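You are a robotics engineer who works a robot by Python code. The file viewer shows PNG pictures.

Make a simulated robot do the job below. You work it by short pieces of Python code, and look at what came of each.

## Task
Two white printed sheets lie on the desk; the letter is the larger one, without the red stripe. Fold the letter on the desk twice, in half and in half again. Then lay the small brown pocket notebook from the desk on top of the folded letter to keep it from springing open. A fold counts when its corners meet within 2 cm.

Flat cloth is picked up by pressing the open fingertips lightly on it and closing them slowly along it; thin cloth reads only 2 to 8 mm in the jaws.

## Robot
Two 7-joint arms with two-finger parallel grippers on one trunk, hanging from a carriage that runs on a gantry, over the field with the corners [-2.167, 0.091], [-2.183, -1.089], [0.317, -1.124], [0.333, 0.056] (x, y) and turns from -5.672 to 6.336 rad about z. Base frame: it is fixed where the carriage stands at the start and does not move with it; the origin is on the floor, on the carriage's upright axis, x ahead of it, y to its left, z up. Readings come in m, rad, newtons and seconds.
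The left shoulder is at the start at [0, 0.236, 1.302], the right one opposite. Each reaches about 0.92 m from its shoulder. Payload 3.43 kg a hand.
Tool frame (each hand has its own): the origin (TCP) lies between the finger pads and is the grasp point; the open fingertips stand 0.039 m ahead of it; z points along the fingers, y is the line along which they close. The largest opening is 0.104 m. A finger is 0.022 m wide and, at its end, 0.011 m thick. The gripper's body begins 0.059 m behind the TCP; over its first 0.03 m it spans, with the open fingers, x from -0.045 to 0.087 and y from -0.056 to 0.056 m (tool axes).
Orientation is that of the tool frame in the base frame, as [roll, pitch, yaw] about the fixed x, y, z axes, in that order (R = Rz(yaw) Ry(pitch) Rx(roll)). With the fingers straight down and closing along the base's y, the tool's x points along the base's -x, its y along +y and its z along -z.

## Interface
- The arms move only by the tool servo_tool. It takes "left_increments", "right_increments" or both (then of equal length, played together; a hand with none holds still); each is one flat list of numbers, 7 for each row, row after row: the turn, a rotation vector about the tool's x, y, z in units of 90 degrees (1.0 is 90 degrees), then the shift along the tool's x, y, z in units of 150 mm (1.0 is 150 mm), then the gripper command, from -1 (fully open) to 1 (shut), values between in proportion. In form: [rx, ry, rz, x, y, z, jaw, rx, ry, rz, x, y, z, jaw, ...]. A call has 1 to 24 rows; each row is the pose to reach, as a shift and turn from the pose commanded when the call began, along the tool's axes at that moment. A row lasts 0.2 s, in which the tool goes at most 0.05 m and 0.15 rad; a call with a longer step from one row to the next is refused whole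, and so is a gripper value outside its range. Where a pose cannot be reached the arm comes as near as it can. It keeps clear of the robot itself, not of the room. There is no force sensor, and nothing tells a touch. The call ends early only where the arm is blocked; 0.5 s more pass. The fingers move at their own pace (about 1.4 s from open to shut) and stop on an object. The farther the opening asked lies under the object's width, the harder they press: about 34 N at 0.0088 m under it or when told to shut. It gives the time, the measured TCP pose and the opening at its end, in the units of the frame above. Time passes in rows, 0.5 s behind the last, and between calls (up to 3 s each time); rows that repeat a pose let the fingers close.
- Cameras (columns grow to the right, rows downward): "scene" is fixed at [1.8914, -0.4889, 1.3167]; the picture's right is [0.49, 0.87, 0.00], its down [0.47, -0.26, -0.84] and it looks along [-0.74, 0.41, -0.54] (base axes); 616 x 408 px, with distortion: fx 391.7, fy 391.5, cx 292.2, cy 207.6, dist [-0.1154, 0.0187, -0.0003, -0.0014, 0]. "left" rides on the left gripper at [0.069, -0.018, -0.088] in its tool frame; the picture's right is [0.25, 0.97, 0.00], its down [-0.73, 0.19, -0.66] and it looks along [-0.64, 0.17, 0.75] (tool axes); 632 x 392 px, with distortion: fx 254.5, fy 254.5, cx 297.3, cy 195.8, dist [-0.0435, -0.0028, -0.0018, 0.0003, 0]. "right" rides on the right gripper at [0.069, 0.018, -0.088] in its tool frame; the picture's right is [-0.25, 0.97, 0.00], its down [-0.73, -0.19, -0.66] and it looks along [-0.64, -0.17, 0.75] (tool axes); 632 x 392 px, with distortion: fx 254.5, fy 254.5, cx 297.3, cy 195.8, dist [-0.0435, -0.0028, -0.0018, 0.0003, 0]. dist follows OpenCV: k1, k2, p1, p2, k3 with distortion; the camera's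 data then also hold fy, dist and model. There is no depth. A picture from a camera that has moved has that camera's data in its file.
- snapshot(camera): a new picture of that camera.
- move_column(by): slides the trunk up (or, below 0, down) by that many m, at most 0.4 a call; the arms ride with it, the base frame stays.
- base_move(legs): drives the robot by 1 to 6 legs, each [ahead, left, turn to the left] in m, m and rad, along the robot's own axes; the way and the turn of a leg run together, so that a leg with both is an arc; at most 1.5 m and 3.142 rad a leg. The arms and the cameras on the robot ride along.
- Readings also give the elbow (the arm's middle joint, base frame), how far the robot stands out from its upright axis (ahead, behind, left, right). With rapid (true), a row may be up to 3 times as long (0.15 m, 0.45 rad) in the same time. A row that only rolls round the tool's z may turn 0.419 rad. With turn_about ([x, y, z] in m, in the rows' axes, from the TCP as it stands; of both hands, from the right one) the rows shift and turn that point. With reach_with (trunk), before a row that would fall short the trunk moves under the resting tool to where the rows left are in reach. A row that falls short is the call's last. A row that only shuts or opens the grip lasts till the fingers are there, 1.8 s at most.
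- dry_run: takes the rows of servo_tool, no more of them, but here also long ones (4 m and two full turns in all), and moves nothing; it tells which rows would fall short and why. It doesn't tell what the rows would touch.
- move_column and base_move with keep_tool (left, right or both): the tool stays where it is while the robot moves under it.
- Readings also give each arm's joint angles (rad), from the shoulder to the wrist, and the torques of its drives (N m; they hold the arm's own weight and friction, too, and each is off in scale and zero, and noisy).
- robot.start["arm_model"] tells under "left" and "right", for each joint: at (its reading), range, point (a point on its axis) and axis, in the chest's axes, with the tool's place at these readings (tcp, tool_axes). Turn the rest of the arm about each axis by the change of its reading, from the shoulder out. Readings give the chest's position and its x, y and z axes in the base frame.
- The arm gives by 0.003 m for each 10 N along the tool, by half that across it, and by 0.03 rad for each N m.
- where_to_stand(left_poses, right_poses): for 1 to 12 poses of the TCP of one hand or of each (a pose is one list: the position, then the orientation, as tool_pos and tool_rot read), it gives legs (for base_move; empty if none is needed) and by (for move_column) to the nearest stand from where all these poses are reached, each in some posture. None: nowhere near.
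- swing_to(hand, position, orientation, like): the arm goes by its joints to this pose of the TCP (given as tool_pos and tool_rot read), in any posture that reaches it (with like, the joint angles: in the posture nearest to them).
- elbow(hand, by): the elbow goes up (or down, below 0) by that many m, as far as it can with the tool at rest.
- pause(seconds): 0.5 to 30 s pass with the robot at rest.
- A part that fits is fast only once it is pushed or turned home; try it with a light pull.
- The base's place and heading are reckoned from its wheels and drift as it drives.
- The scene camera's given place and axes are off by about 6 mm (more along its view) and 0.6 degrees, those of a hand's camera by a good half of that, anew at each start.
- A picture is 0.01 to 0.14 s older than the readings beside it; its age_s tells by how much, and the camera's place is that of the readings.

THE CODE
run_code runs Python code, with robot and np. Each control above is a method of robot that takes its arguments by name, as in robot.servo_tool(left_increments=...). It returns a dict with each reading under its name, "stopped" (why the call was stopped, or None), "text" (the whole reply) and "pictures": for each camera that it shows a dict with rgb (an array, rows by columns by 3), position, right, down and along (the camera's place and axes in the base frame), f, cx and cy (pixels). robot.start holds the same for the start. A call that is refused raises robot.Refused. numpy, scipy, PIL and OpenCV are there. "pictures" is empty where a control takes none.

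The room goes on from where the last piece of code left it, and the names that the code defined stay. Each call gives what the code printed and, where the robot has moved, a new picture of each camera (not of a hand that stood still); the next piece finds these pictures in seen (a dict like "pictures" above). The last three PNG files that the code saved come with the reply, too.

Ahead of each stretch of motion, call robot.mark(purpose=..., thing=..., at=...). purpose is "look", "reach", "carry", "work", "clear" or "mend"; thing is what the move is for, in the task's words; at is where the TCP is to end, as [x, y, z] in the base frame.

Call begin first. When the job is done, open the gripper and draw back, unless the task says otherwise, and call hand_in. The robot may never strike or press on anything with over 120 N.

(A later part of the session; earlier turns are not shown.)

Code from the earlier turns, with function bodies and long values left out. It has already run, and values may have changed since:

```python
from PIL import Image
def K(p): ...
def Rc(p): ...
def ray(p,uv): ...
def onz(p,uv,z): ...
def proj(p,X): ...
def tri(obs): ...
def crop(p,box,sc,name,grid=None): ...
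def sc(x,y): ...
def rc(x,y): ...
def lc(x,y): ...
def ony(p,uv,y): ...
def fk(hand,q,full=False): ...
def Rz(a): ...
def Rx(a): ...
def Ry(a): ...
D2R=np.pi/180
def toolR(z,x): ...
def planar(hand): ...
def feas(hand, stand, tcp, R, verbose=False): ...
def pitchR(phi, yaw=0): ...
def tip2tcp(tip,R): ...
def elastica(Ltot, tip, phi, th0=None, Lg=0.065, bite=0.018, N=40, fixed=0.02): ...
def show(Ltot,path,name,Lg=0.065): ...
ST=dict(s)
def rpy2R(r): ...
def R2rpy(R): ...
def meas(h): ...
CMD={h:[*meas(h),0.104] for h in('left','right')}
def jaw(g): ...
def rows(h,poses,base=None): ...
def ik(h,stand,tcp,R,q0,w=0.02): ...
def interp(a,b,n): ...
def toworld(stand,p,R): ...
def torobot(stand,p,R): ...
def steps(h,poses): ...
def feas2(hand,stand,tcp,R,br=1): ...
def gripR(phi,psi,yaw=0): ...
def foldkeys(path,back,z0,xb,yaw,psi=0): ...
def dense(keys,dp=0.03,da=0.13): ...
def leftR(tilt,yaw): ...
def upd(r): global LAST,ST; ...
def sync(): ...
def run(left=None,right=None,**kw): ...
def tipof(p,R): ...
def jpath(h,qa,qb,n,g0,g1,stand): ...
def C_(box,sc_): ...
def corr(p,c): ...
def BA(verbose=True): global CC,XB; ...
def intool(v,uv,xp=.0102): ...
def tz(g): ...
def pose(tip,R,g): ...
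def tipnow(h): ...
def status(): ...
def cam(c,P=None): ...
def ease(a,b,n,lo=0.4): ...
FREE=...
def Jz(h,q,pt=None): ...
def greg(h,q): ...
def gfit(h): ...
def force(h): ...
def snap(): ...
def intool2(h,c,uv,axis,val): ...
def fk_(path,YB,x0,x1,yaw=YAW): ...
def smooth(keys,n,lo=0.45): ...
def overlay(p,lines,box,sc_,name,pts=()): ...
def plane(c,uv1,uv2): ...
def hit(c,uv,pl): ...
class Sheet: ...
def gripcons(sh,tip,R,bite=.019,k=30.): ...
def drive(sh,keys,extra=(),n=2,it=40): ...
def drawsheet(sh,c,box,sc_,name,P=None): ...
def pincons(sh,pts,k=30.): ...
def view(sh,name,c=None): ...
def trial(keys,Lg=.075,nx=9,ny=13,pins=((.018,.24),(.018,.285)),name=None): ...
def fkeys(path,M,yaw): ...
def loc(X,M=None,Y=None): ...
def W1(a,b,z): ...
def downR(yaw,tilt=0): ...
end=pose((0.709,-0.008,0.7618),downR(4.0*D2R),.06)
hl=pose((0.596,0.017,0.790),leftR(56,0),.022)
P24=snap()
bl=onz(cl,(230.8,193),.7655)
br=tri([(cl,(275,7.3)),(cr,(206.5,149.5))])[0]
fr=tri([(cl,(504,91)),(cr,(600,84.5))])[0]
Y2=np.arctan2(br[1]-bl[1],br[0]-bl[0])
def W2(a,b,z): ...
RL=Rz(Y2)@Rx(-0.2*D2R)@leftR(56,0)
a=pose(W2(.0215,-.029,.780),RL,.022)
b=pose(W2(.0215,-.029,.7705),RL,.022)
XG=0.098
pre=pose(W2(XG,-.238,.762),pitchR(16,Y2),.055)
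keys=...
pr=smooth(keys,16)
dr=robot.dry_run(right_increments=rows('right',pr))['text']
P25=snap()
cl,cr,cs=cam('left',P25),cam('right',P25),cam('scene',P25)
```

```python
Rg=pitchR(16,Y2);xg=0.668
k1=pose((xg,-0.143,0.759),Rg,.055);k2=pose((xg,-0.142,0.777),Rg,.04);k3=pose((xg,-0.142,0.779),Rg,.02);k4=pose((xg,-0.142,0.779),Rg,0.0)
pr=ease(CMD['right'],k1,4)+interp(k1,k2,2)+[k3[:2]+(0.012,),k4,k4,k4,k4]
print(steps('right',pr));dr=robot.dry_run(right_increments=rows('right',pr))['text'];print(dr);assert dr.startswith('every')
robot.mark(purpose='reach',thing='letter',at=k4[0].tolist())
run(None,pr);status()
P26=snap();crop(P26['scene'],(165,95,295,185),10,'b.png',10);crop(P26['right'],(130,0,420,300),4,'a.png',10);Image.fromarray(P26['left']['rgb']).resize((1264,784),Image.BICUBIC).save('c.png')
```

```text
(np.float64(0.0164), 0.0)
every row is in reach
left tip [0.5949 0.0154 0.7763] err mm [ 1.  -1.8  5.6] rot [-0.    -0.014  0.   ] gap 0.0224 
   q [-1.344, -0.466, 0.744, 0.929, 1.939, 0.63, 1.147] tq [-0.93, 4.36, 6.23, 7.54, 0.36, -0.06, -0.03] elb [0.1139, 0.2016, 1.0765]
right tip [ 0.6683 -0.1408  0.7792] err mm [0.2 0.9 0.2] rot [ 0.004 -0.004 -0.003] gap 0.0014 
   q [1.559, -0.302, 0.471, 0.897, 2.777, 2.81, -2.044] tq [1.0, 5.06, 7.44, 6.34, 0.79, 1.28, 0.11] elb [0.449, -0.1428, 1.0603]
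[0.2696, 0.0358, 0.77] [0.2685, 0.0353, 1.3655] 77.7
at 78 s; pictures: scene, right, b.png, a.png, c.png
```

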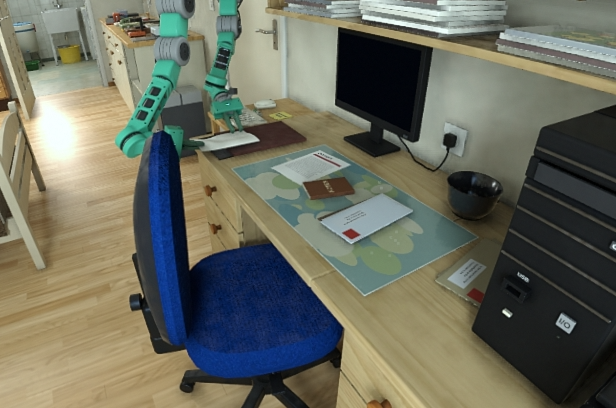

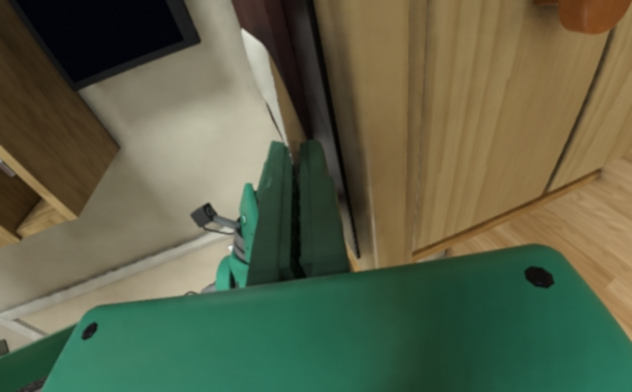

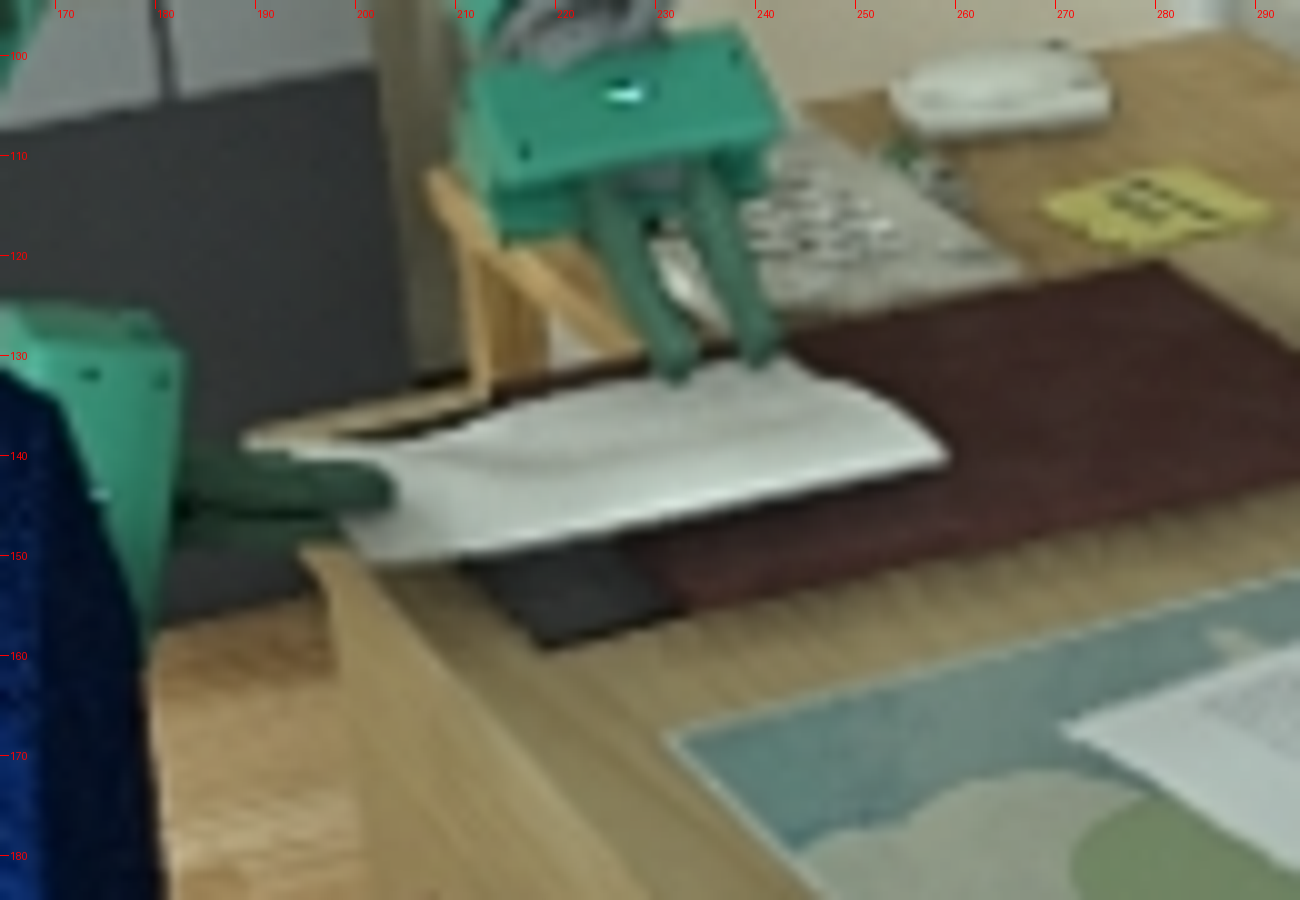

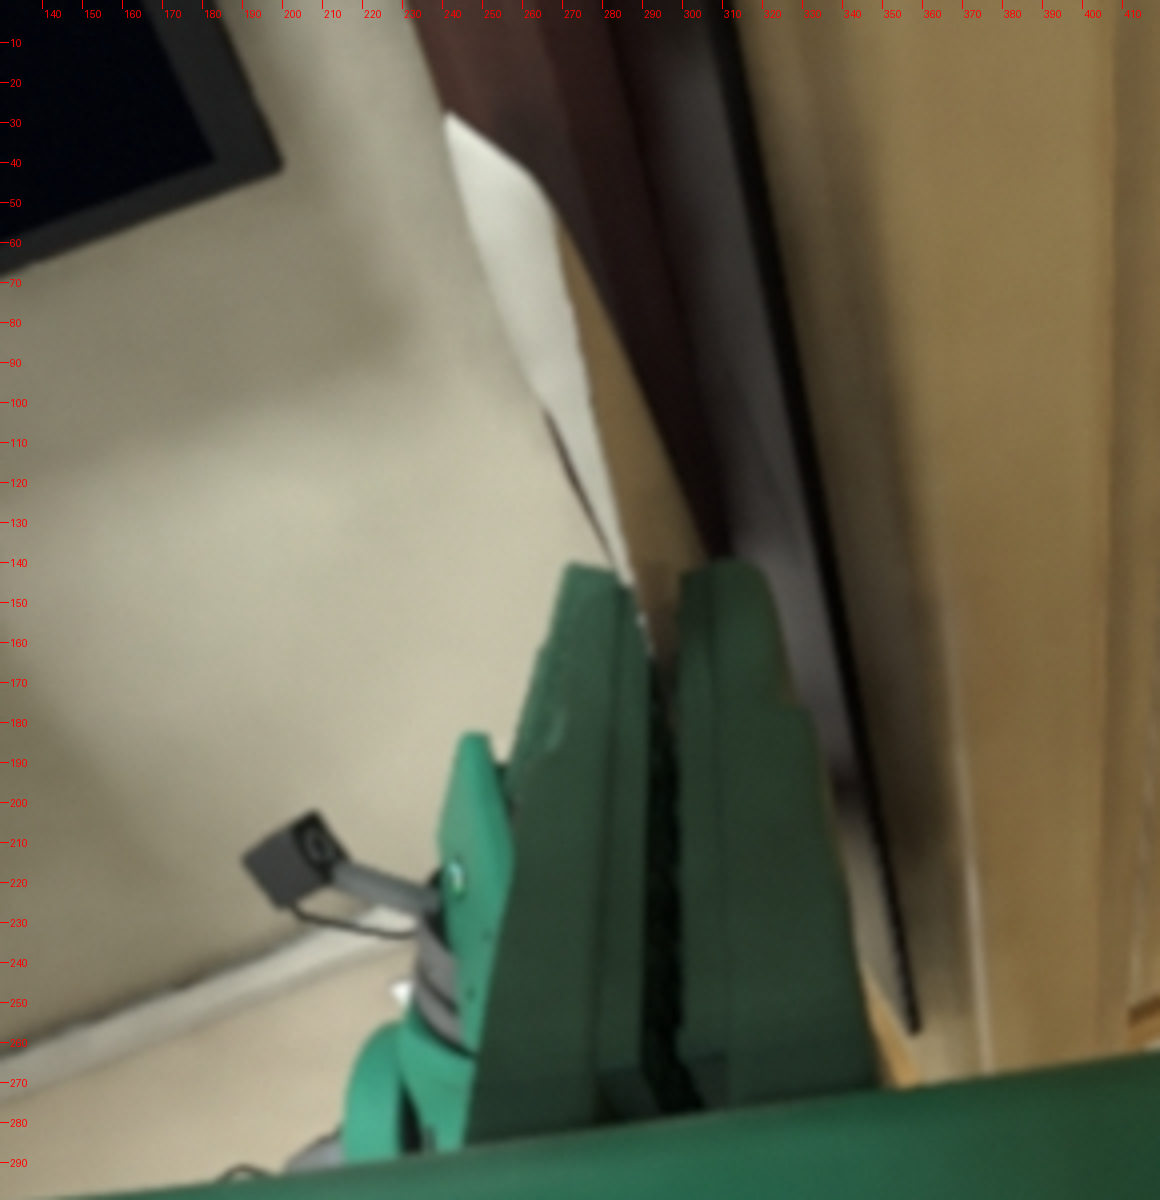

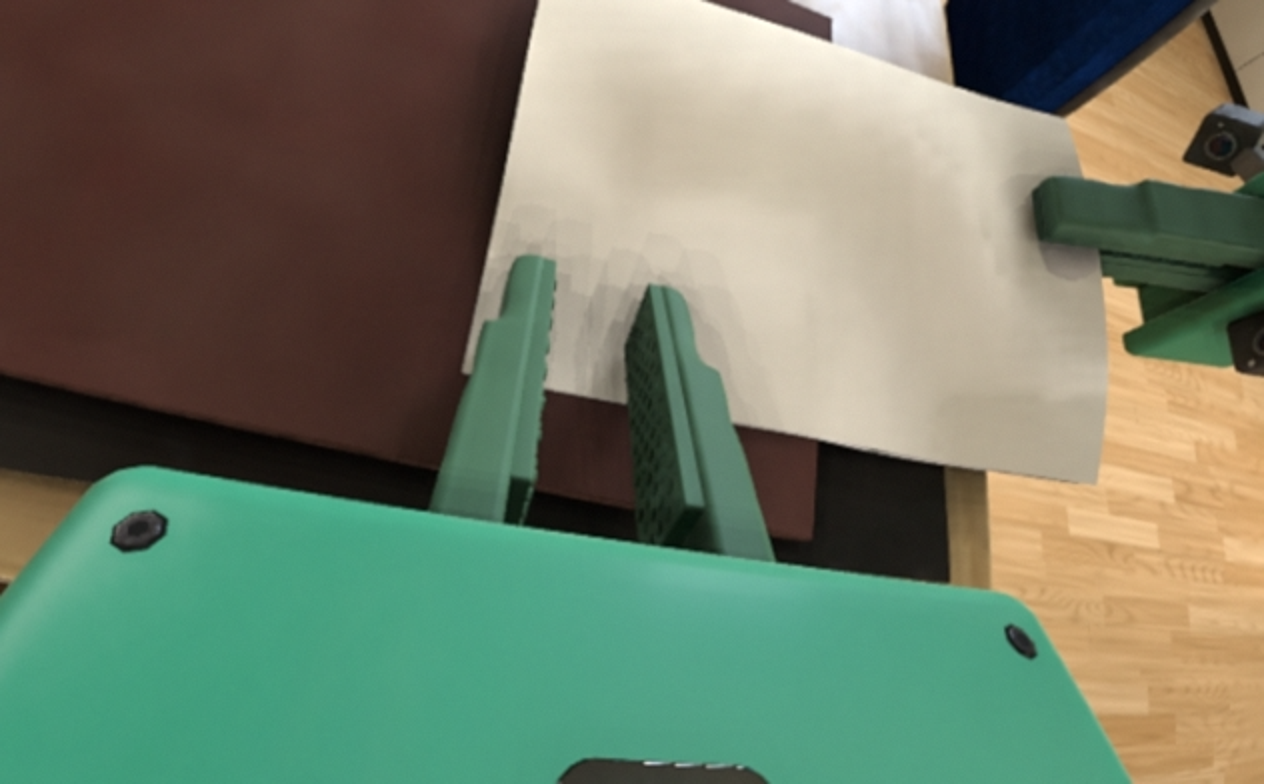

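```python
cl=cam('left',P26)
for uv in [(519,120),(550,126),(535,59),(549,242)]: print(uv,intool2('right',cl,uv,1,-.001))
for ph,h,ys in [(30,.035,(-.186,-.184,-.182)),(48,.056,(-.178,-.175,-.171)),(68,.072,(-.165,-.161,-.156)),(90,.082,(-.148,-.143,-.137)),(112,.082,(-.132,-.126,-.118)),(130,.074,(-.12,-.11,-.098)),(139,.06,(-.11,-.09,-.075)),(141,.047,(-.09,-.07,-.05)),(141,.036,(-.06,-.03))]:
    out=[]
    for y in ys:
        th=None
        for yy,zz,pp in [(-.16,.06,min(ph,60)),(y,h,ph)]: th,Y,Z,Fy,Nn,km=elastica(.21,(yy,zz),pp,th,Lg=0.07,N=30,fixed=0.045,bite=.02)
        out.append('%.3f: Fy %.2f N %.2f R%.3f'%(y,Fy,Nn,1/km))
    print(ph,h,out)
```

```text
(519, 120) [-0.0137 -0.001   0.0232]
(550, 126) [-0.0154 -0.001   0.0009]
(535, 59) [ 0.0446 -0.001   0.0027]
(549, 242) [-0.0985 -0.001   0.0128]
30 0.035 ['-0.186: Fy -2.19 N -0.42 R0.071', '-0.184: Fy -0.22 N 0.06 R0.254', '-0.182: Fy 0.18 N 0.17 R0.119']
48 0.056 ['-0.178: Fy -1.66 N -0.58 R0.048', '-0.175: Fy -0.24 N 0.01 R0.118', '-0.171: Fy 0.09 N 0.15 R0.099']
68 0.072 ['-0.165: Fy -0.40 N -0.11 R0.053', '-0.161: Fy -0.08 N 0.07 R0.102', '-0.156: Fy 0.09 N 0.17 R0.077']
90 0.082 ['-0.148: Fy -0.10 N 0.06 R0.057', '-0.143: Fy 0.01 N 0.14 R0.074', '-0.137: Fy 0.10 N 0.20 R0.058']
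112 0.082 ['-0.132: Fy -0.01 N 0.16 R0.054', '-0.126: Fy 0.06 N 0.21 R0.051', '-0.118: Fy 0.12 N 0.28 R0.042']
130 0.074 ['-0.120: Fy 0.05 N 0.26 R0.039', '-0.110: Fy 0.12 N 0.35 R0.034', '-0.098: Fy 0.15 N 0.42 R0.029']
139 0.06 ['-0.110: Fy 0.17 N 0.55 R0.024', '-0.090: Fy 0.17 N 0.64 R0.021', '-0.075: Fy 0.14 N 0.64 R0.020']
141 0.047 ['-0.090: Fy 0.15 N 0.91 R0.016', '-0.070: Fy 0.09 N 0.83 R0.016', '-0.050: Fy 0.04 N 0.73 R0.017']
141 0.036 ['-0.060: Fy -0.01 N 0.93 R0.014', '-0.030: Fy -0.03 N 0.72 R0.016']
at 78 s; pictures: none, as the robot has not moved
```

```python
M2=np.array([xg+0.001,0.0455]);Y2=0.0
p2=[(0,-.1835,.035,30,0),(0,-.174,.056,48,0),(0,-.160,.072,68,0),(0,-.143,.082,90,0),(0,-.130,.081,108,0)]
K2=fkeys(p2,M2,Y2);Kend=fkeys([(0,-.112,.073,128,0),(0,-.09,.059,138,0),(0,-.05,.046,141,0),(0,-.022,.009,141,0)],M2,Y2)
pr=smooth([tuple(CMD['right'])]+K2,16);print(steps('right',pr));dr=robot.dry_run(right_increments=rows('right',pr+Kend))['text'];print(dr);assert dr.startswith('every')
robot.mark(purpose='work',thing='letter',at=Kend[-1][0].tolist())
run(None,pr);status()
P27=snap();crop(P27['scene'],(180,85,290,170),11,'b.png',10);crop(P27['right'],(60,0,440,300),3,'a.png',20);Image.fromarray(P27['left']['rgb']).resize((1264,784),Image.BICUBIC).save('c.png')
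```

```text
(np.float64(0.0111), 0.1104)
every row is in reach
left tip [0.5955 0.0156 0.7758] err mm [ 1.6 -1.6  5.1] rot [-0.001 -0.014 -0.004] gap 0.0224 
   q [-1.344, -0.464, 0.744, 0.927, 1.939, 0.628, 1.148] tq [-0.49, 3.95, 6.0, 6.95, 0.27, 0.03, -0.06] elb [0.1139, 0.2016, 1.0765]
right tip [ 0.6687 -0.0835  0.8475] err mm [-0.3  1.   1.8] rot [ 0.006 -0.002 -0.002] gap 0.0014 
   q [0.297, -0.731, 0.466, 1.911, 2.066, 2.229, -0.358] tq [1.44, 1.75, 7.56, 8.96, -0.11, 0.17, 0.05] elb [0.3331, -0.1868, 1.0795]
[0.2696, 0.0358, 0.77] [0.2685, 0.0353, 1.3655] 81.4
at 81 s; pictures: scene, right, b.png, a.png, c.png
```

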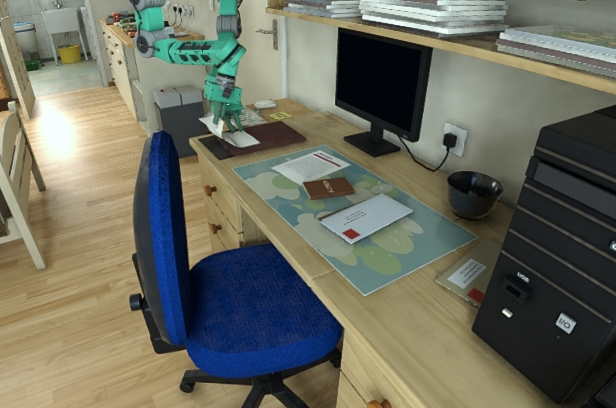

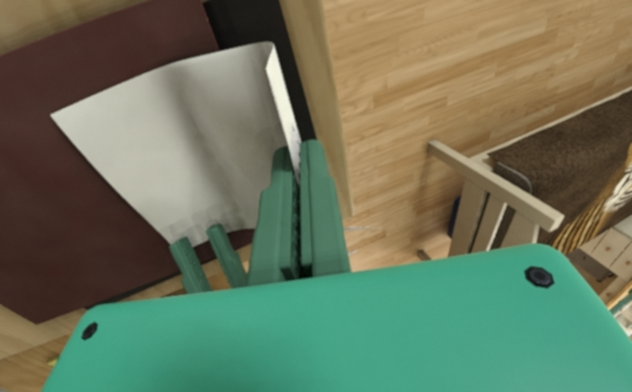

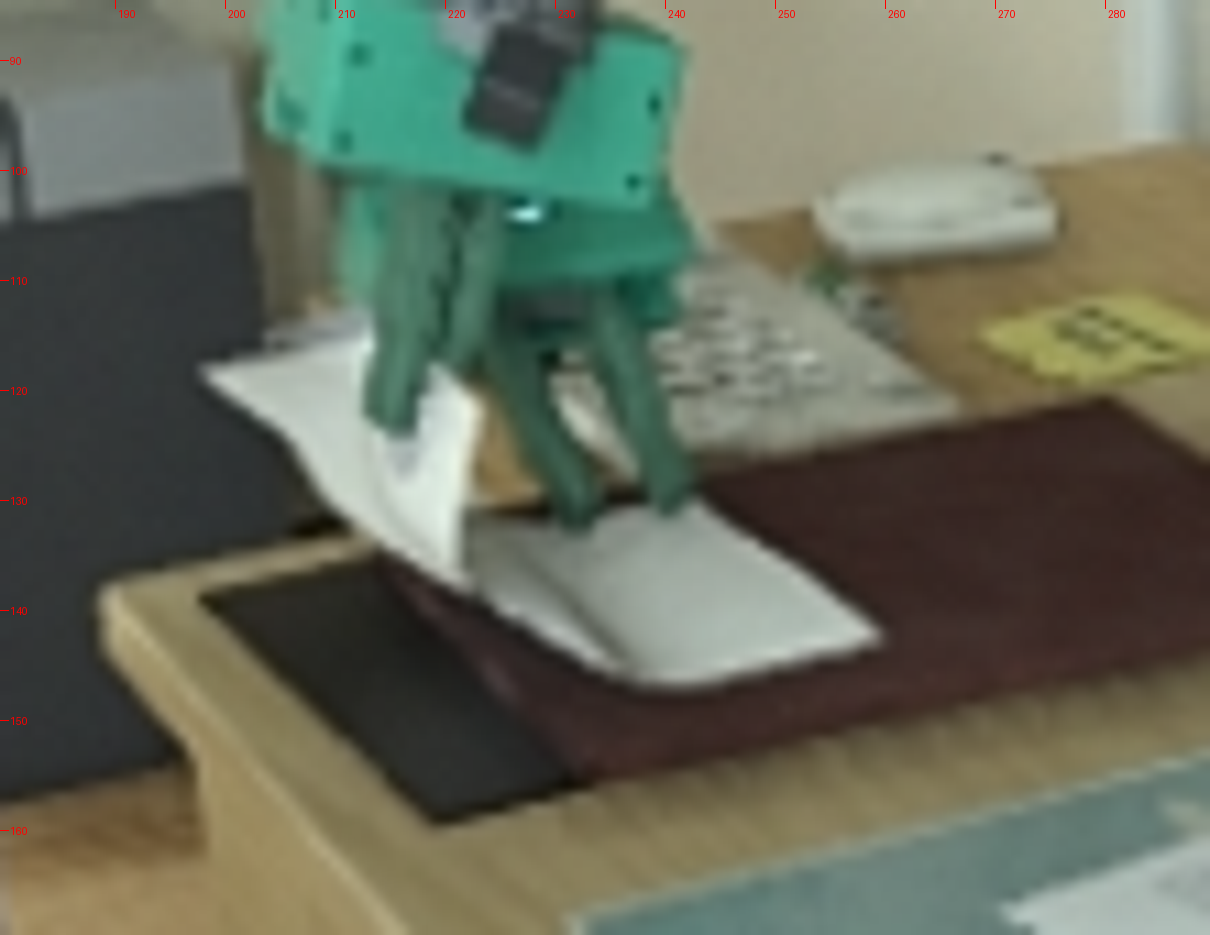

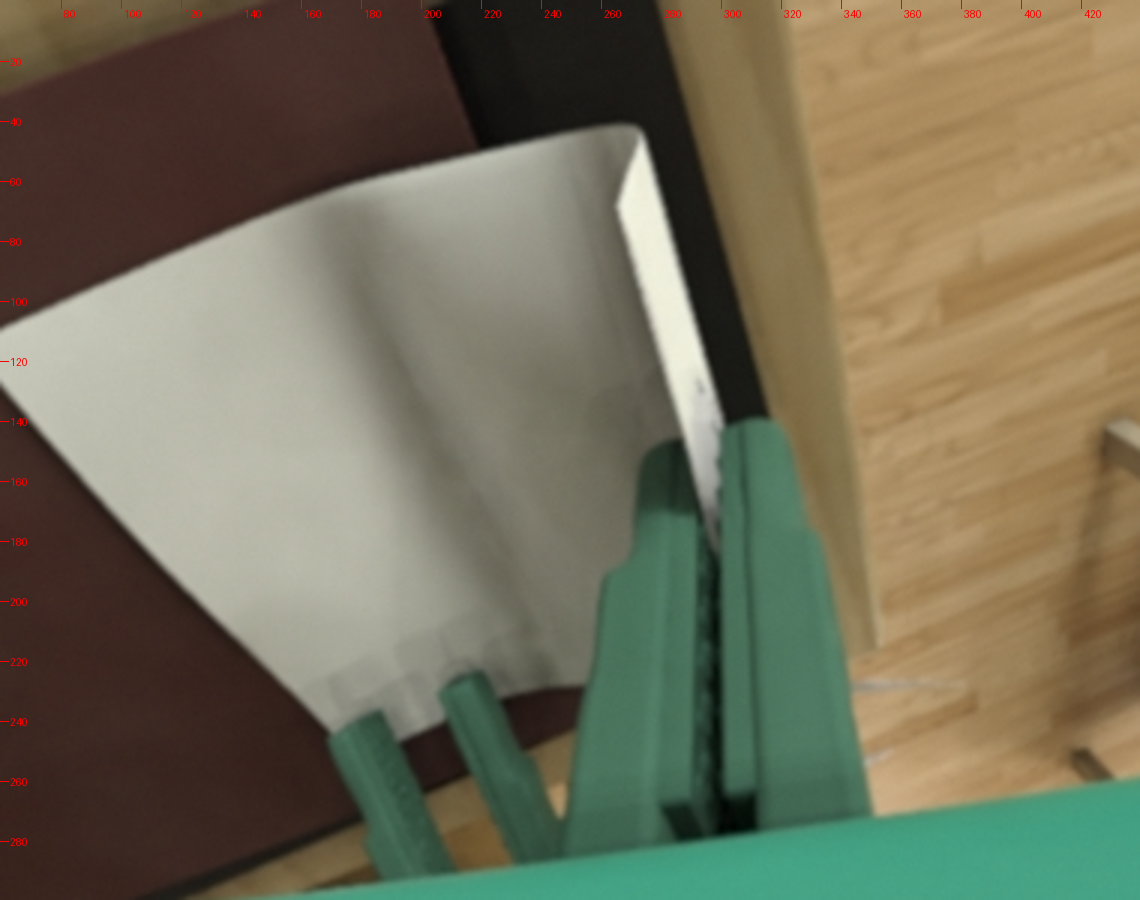

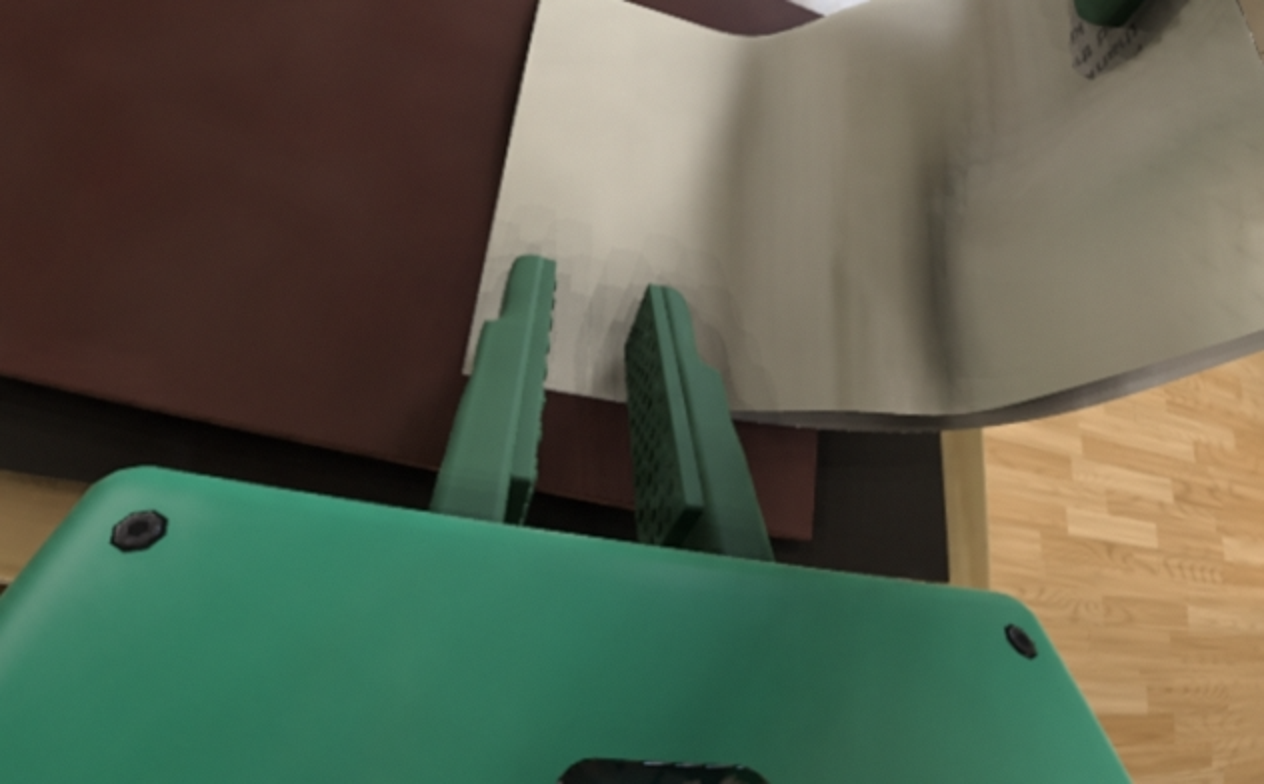

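```python
cl,cr,cs=cam('left',P27),cam('right',P27),cam('scene',P27)
l2_=lambda X:loc(X,M2,Y2)
for nm_,o in dict(outer=[(cr,(382,228)),(cs,(197.5,118.3))],inner=[(cr,(357,250)),(cs,(204,115.5))],crease_end=[(cr,(265,68)),(cs,(223.5,121))],bend2=[(cr,(272,42)),(cs,(221.7,137.5))],bend1=[(cr,(170,63)),(cs,(237,146.3))],back=[(cr,(51,116)),(cs,(260,142.5))]).items():
    X,e=tri(o);print(nm_,l2_(X),e)
X0_=np.array([.5715,0,0]);print('left profile',[l2_(hit(cl,uv,(X0_,np.array([1,0,0.])))) for uv in[(370,205),(420,206),(470,207),(520,199),(580,181),(631,165)]])
print('left profile outer',[l2_(hit(cl,uv,(X0_,np.array([1,0,0.])))) for uv in[(420,214),(470,214),(520,209),(580,193),(631,176)]])
```

```text
outer [ -76.6 -171.9   82.7] [0.0, 0.0]
inner [ -78.1 -147.8   88.8] [0.0011, 0.0011]
crease_end [  51.7 -123.6  103.5] [0.0007, 0.0007]
bend2 [  50.8 -136.7   48.8] [0.0022, 0.0022]
bend1 [ 52.4 -83.3   5.4] [0.0006, 0.0006]
back [49.8  2.7 -1.4] [0.0013, 0.0013]
left profile [array([-97.5, -70. ,  15.7]), array([-97.5, -88.8,  29.2]), array([ -97.5, -105.5,   41.1]), array([ -97.5, -110.1,   59.8]), array([ -97.5, -107.2,   81. ]), array([ -97.5, -105.6,   94.3])]
left profile outer [array([-97.5, -98.2,  17. ]), array([ -97.5, -114.6,   32.3]), array([ -97.5, -122. ,   50.8]), array([ -97.5, -118.3,   74.7]), array([ -97.5, -114.1,   90.5])]
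at 81 s; pictures: none, as the robot has not moved
```

```python
K2=fkeys([(0,-.108,.077,112,0),(0,-.082,.067,122,0)],M2,Y2)
pr=smooth([tuple(CMD['right'])]+K2,6);dr=robot.dry_run(right_increments=rows('right',pr))['text'];print(dr);assert dr.startswith('every')
run(None,pr);status()
P28=snap();crop(P28['scene'],(180,85,290,170),11,'b.png',10);crop(P28['right'],(60,0,440,300),3,'a.png',20);Image.fromarray(P28['left']['rgb']).resize((1264,784),Image.BICUBIC).save('c.png')
```

```text
every row is in reach
left tip [0.5954 0.0154 0.7758] err mm [ 1.5 -1.8  5.1] rot [-0.002 -0.014 -0.003] gap 0.0224 
   q [-1.344, -0.464, 0.744, 0.927, 1.939, 0.628, 1.148] tq [-0.48, 4.55, 6.1, 7.08, 0.25, 0.07, -0.07] elb [0.1139, 0.2016, 1.0765]
right tip [ 0.6693 -0.0346  0.8337] err mm [0.3 2.  2. ] rot [ 0.001 -0.004 -0.005] gap 0.0014 
   q [0.014, -0.565, 0.539, 1.606, 1.695, 2.545, -0.34] tq [0.9, 3.73, 8.21, 7.98, -0.27, 0.11, -0.01] elb [0.3955, -0.1695, 1.0634]
[0.2696, 0.0358, 0.77] [0.2686, 0.0353, 1.3655] 83.0
at 83 s; pictures: scene, right, b.png, a.png, c.png
```

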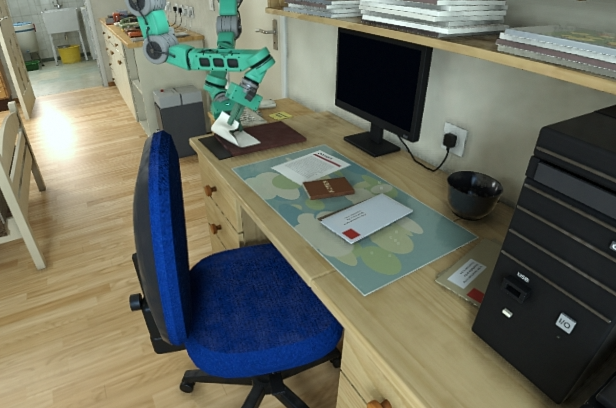

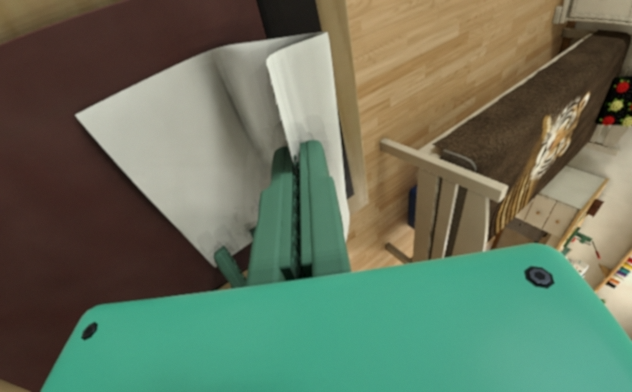

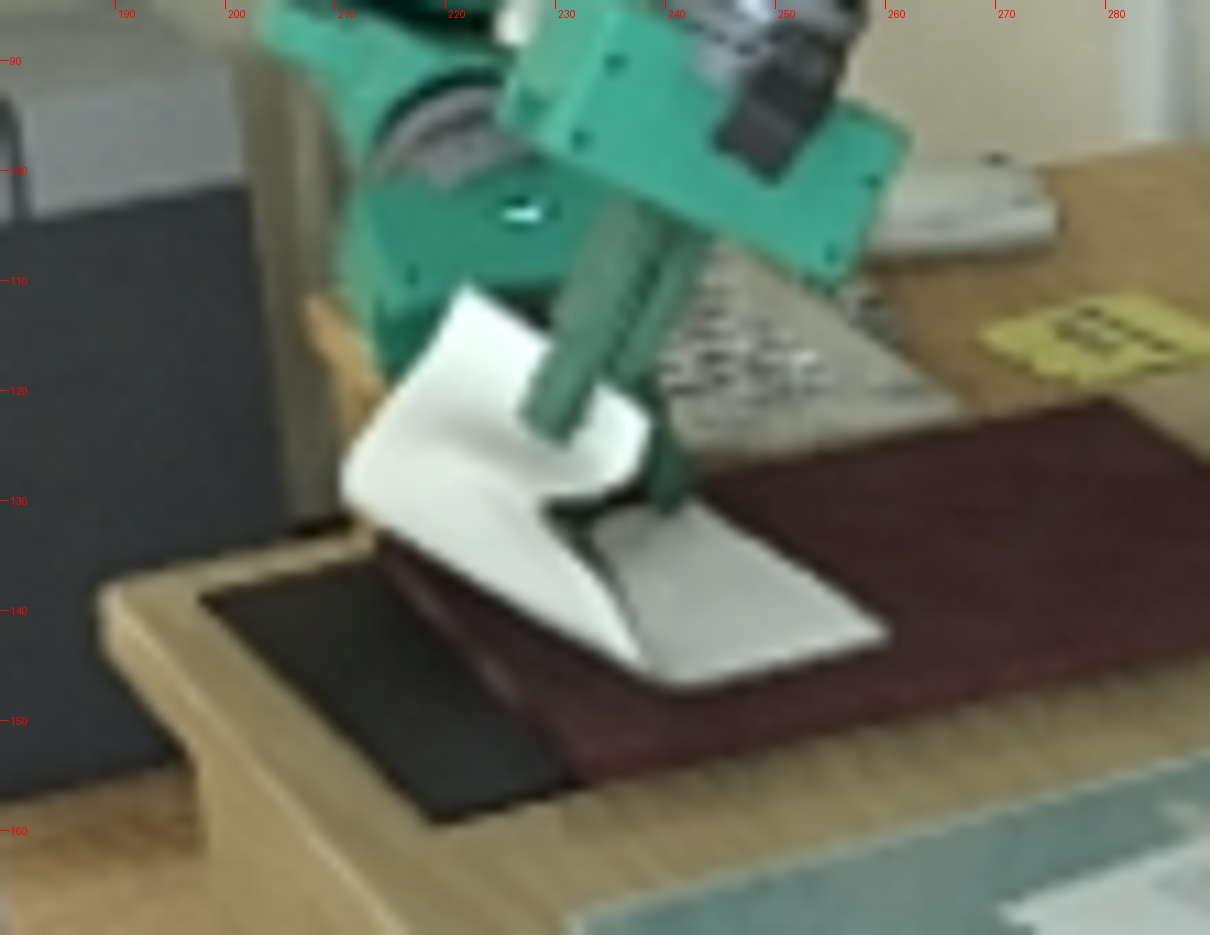

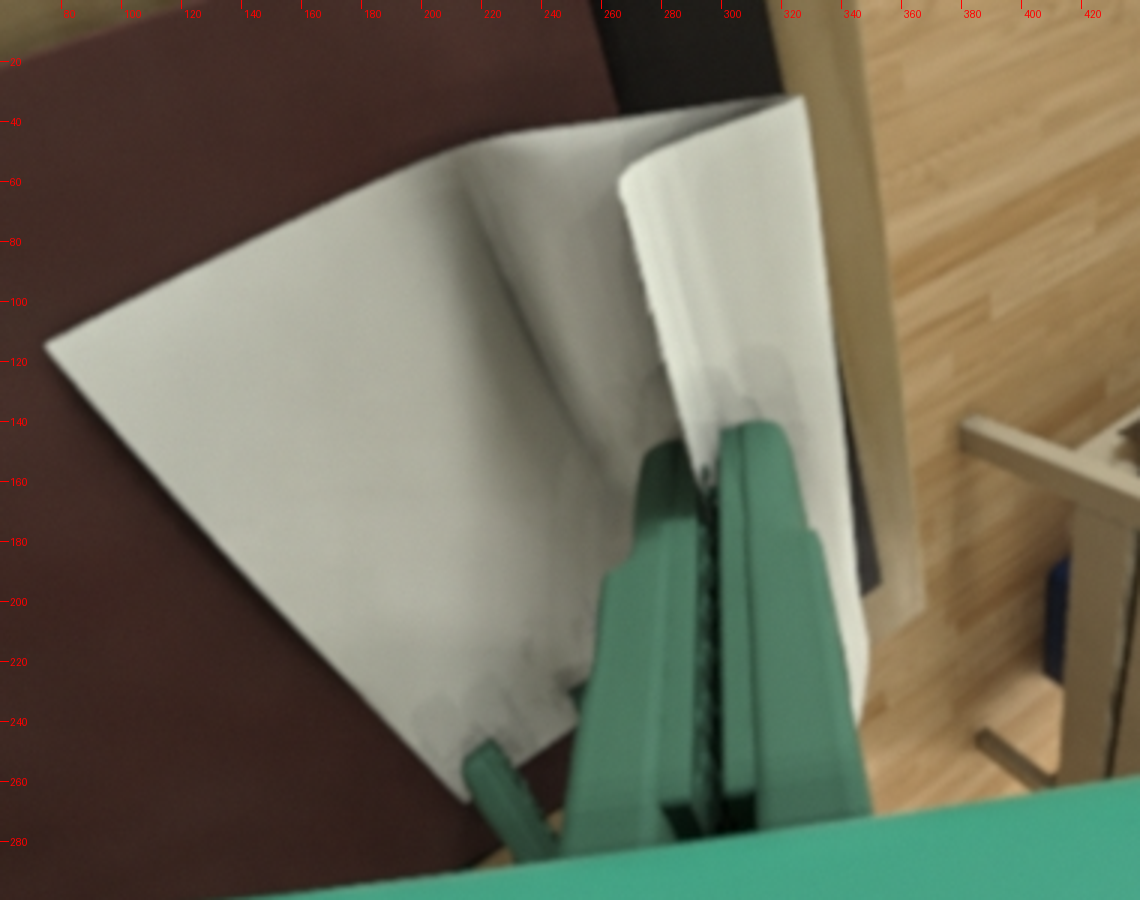

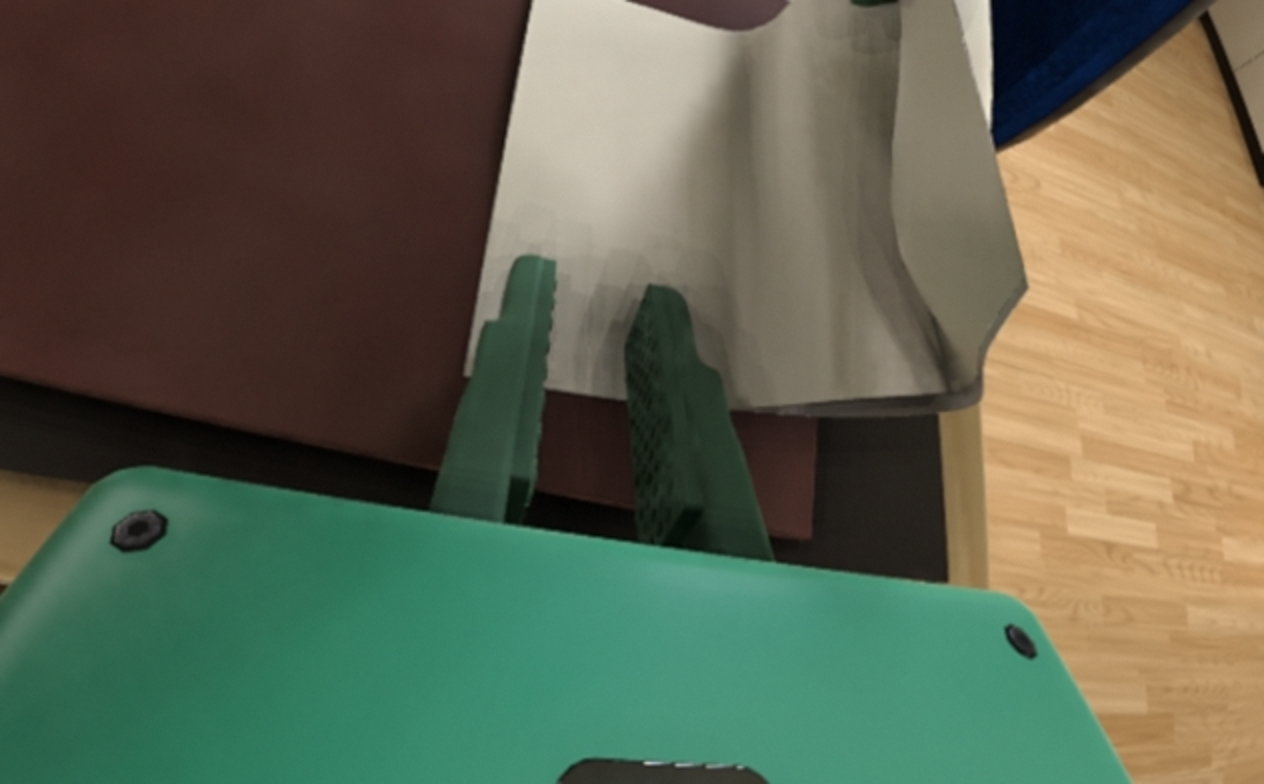

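```python
cl,cr,cs=cam('left',P28),cam('right',P28),cam('scene',P28)
Q={}
for nm_,o in dict(corner=[(cl,(514,143)),(cs,(222,110.3))],crease_end=[(cr,(265.5,60)),(cs,(238.5,122))],knee=[(cr,(327.5,32)),(cs,(228.5,131))],bend1=[(cr,(215,48)),(cs,(239,146.6))],back=[(cr,(74,115)),(cs,(260.3,142))],leftnose=[(cl,(491,196)),(cs,(210.3,128.5))]).items():
    X,e=tri(o);Q[nm_]=X;print(nm_,l2_(X),e)
for a,b in [('back','bend1'),('bend1','knee'),('knee','crease_end')]: print(a,b,np.linalg.norm(Q[a]-Q[b]))
xp=(np.array([Q['knee'][0],0,0]),np.array([1,0,0.]))
print([l2_(hit(cr,uv,xp))[1:].tolist() for uv in[(74,115),(130,87),(180,62),(200,53),(215,48),(240,42.5),(280,37),(310,33),(327.5,32),(305,40),(285,48),(270,55),(265.5,60)]])
crop(P28['right'],(170,10,350,190),6,'a.png',10);crop(P28['left'],(350,0,530,220),5,'b.png',10)
```

```text
corner [-95.2 -73.2  88.2] [0.0003, 0.0003]
crease_end [ 52.4 -71.1  89.8] [0.0005, 0.0005]
knee [  49.4 -109.7   66.3] [0.0018, 0.0018]
bend1 [ 52.3 -77.9   3.2] [0.0012, 0.0012]
back [49.5  4.2  0.6] [0.001, 0.001]
leftnose [ -84.2 -128.4   34. ] [0.0006, 0.0006]
back bend1 0.08215244525309744
bend1 knee 0.07070204449680664
knee crease_end 0.045296372004916166
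[[2.8, 2.3], [-27.5, -7.2], [-60.7, -22.7], [-75.5, -26.0], [-84.6, -19.7], [-94.6, 2.3], [-102.6, 39.3], [-107.2, 59.6], [-107.8, 71.7], [-98.3, 69.0], [-89.2, 68.0], [-81.7, 68.9], [-77.3, 73.8]]
at 83 s; pictures: a.png, b.png
```

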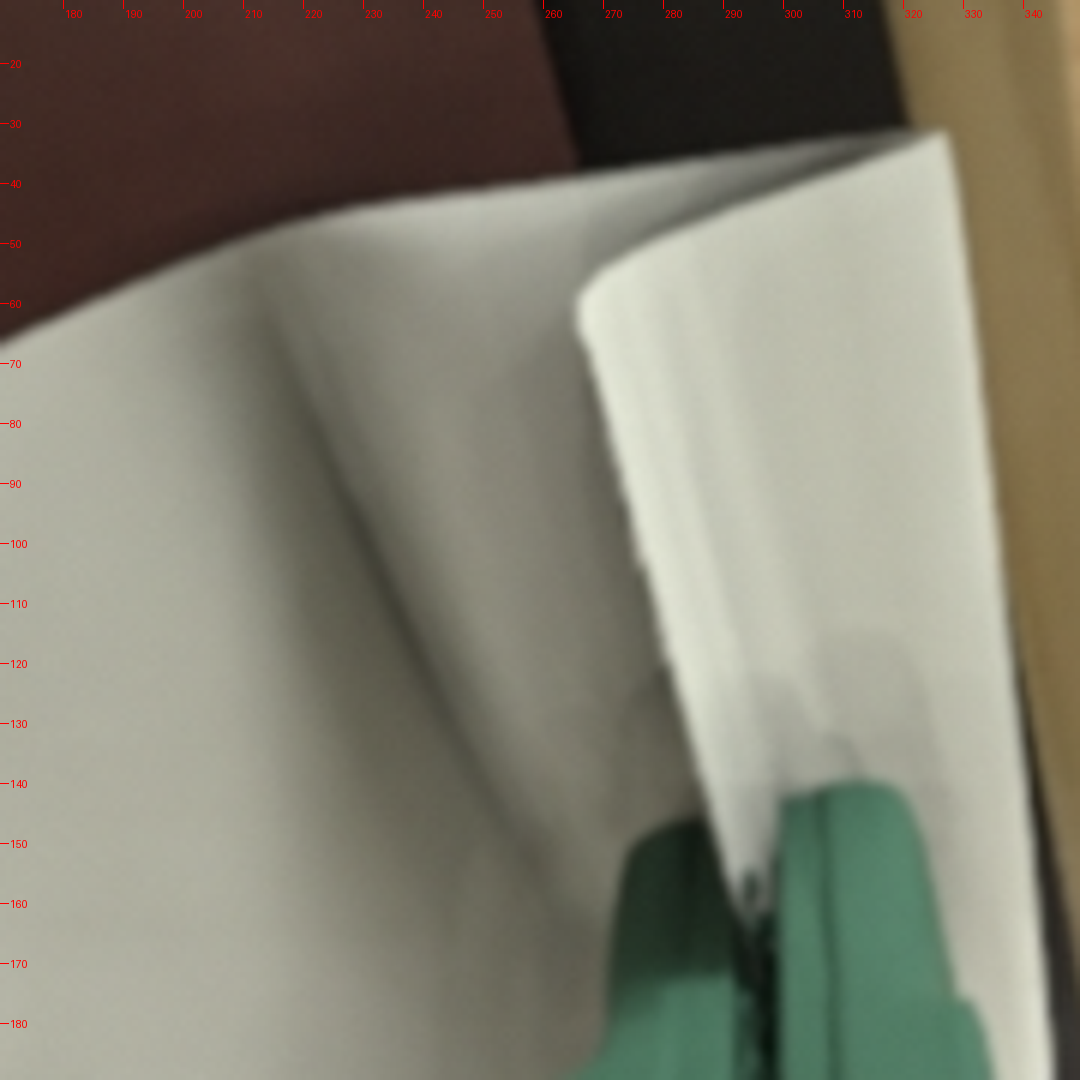

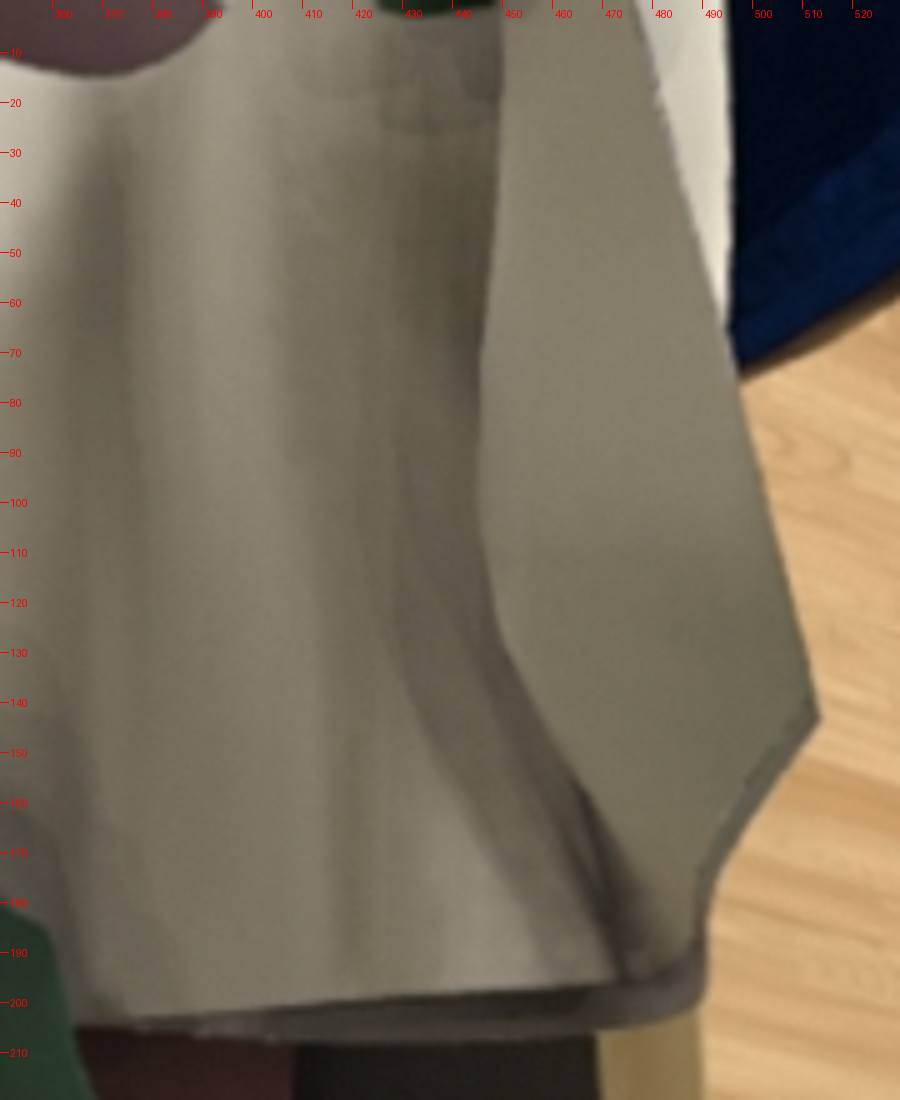

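```python
P29=snap()
status()
import inspect
from PIL import Image
for k in P29:
    Image.fromarray(P29[k]['rgb']).resize((P29[k]['rgb'].shape[1]*2,P29[k]['rgb'].shape[0]*2),Image.LANCZOS).save(f'cur_{k}.png')
```

```text
left tip [0.5954 0.0154 0.7758] err mm [ 1.5 -1.8  5.1] rot [-0.002 -0.014 -0.003] gap 0.0224 
   q [-1.344, -0.464, 0.744, 0.927, 1.939, 0.628, 1.148] tq [-0.48, 4.55, 6.1, 7.08, 0.25, 0.07, -0.07] elb [0.1139, 0.2016, 1.0765]
right tip [ 0.6693 -0.0346  0.8337] err mm [0.3 2.  2. ] rot [ 0.001 -0.004 -0.005] gap 0.0014 
   q [0.014, -0.565, 0.539, 1.606, 1.695, 2.545, -0.34] tq [0.9, 3.73, 8.21, 7.98, -0.27, 0.11, -0.01] elb [0.3955, -0.1695, 1.0634]
[0.2696, 0.0358, 0.77] [0.2686, 0.0353, 1.3655] 83.0
at 83 s; pictures: cur_scene.png, cur_left.png, cur_right.png
```

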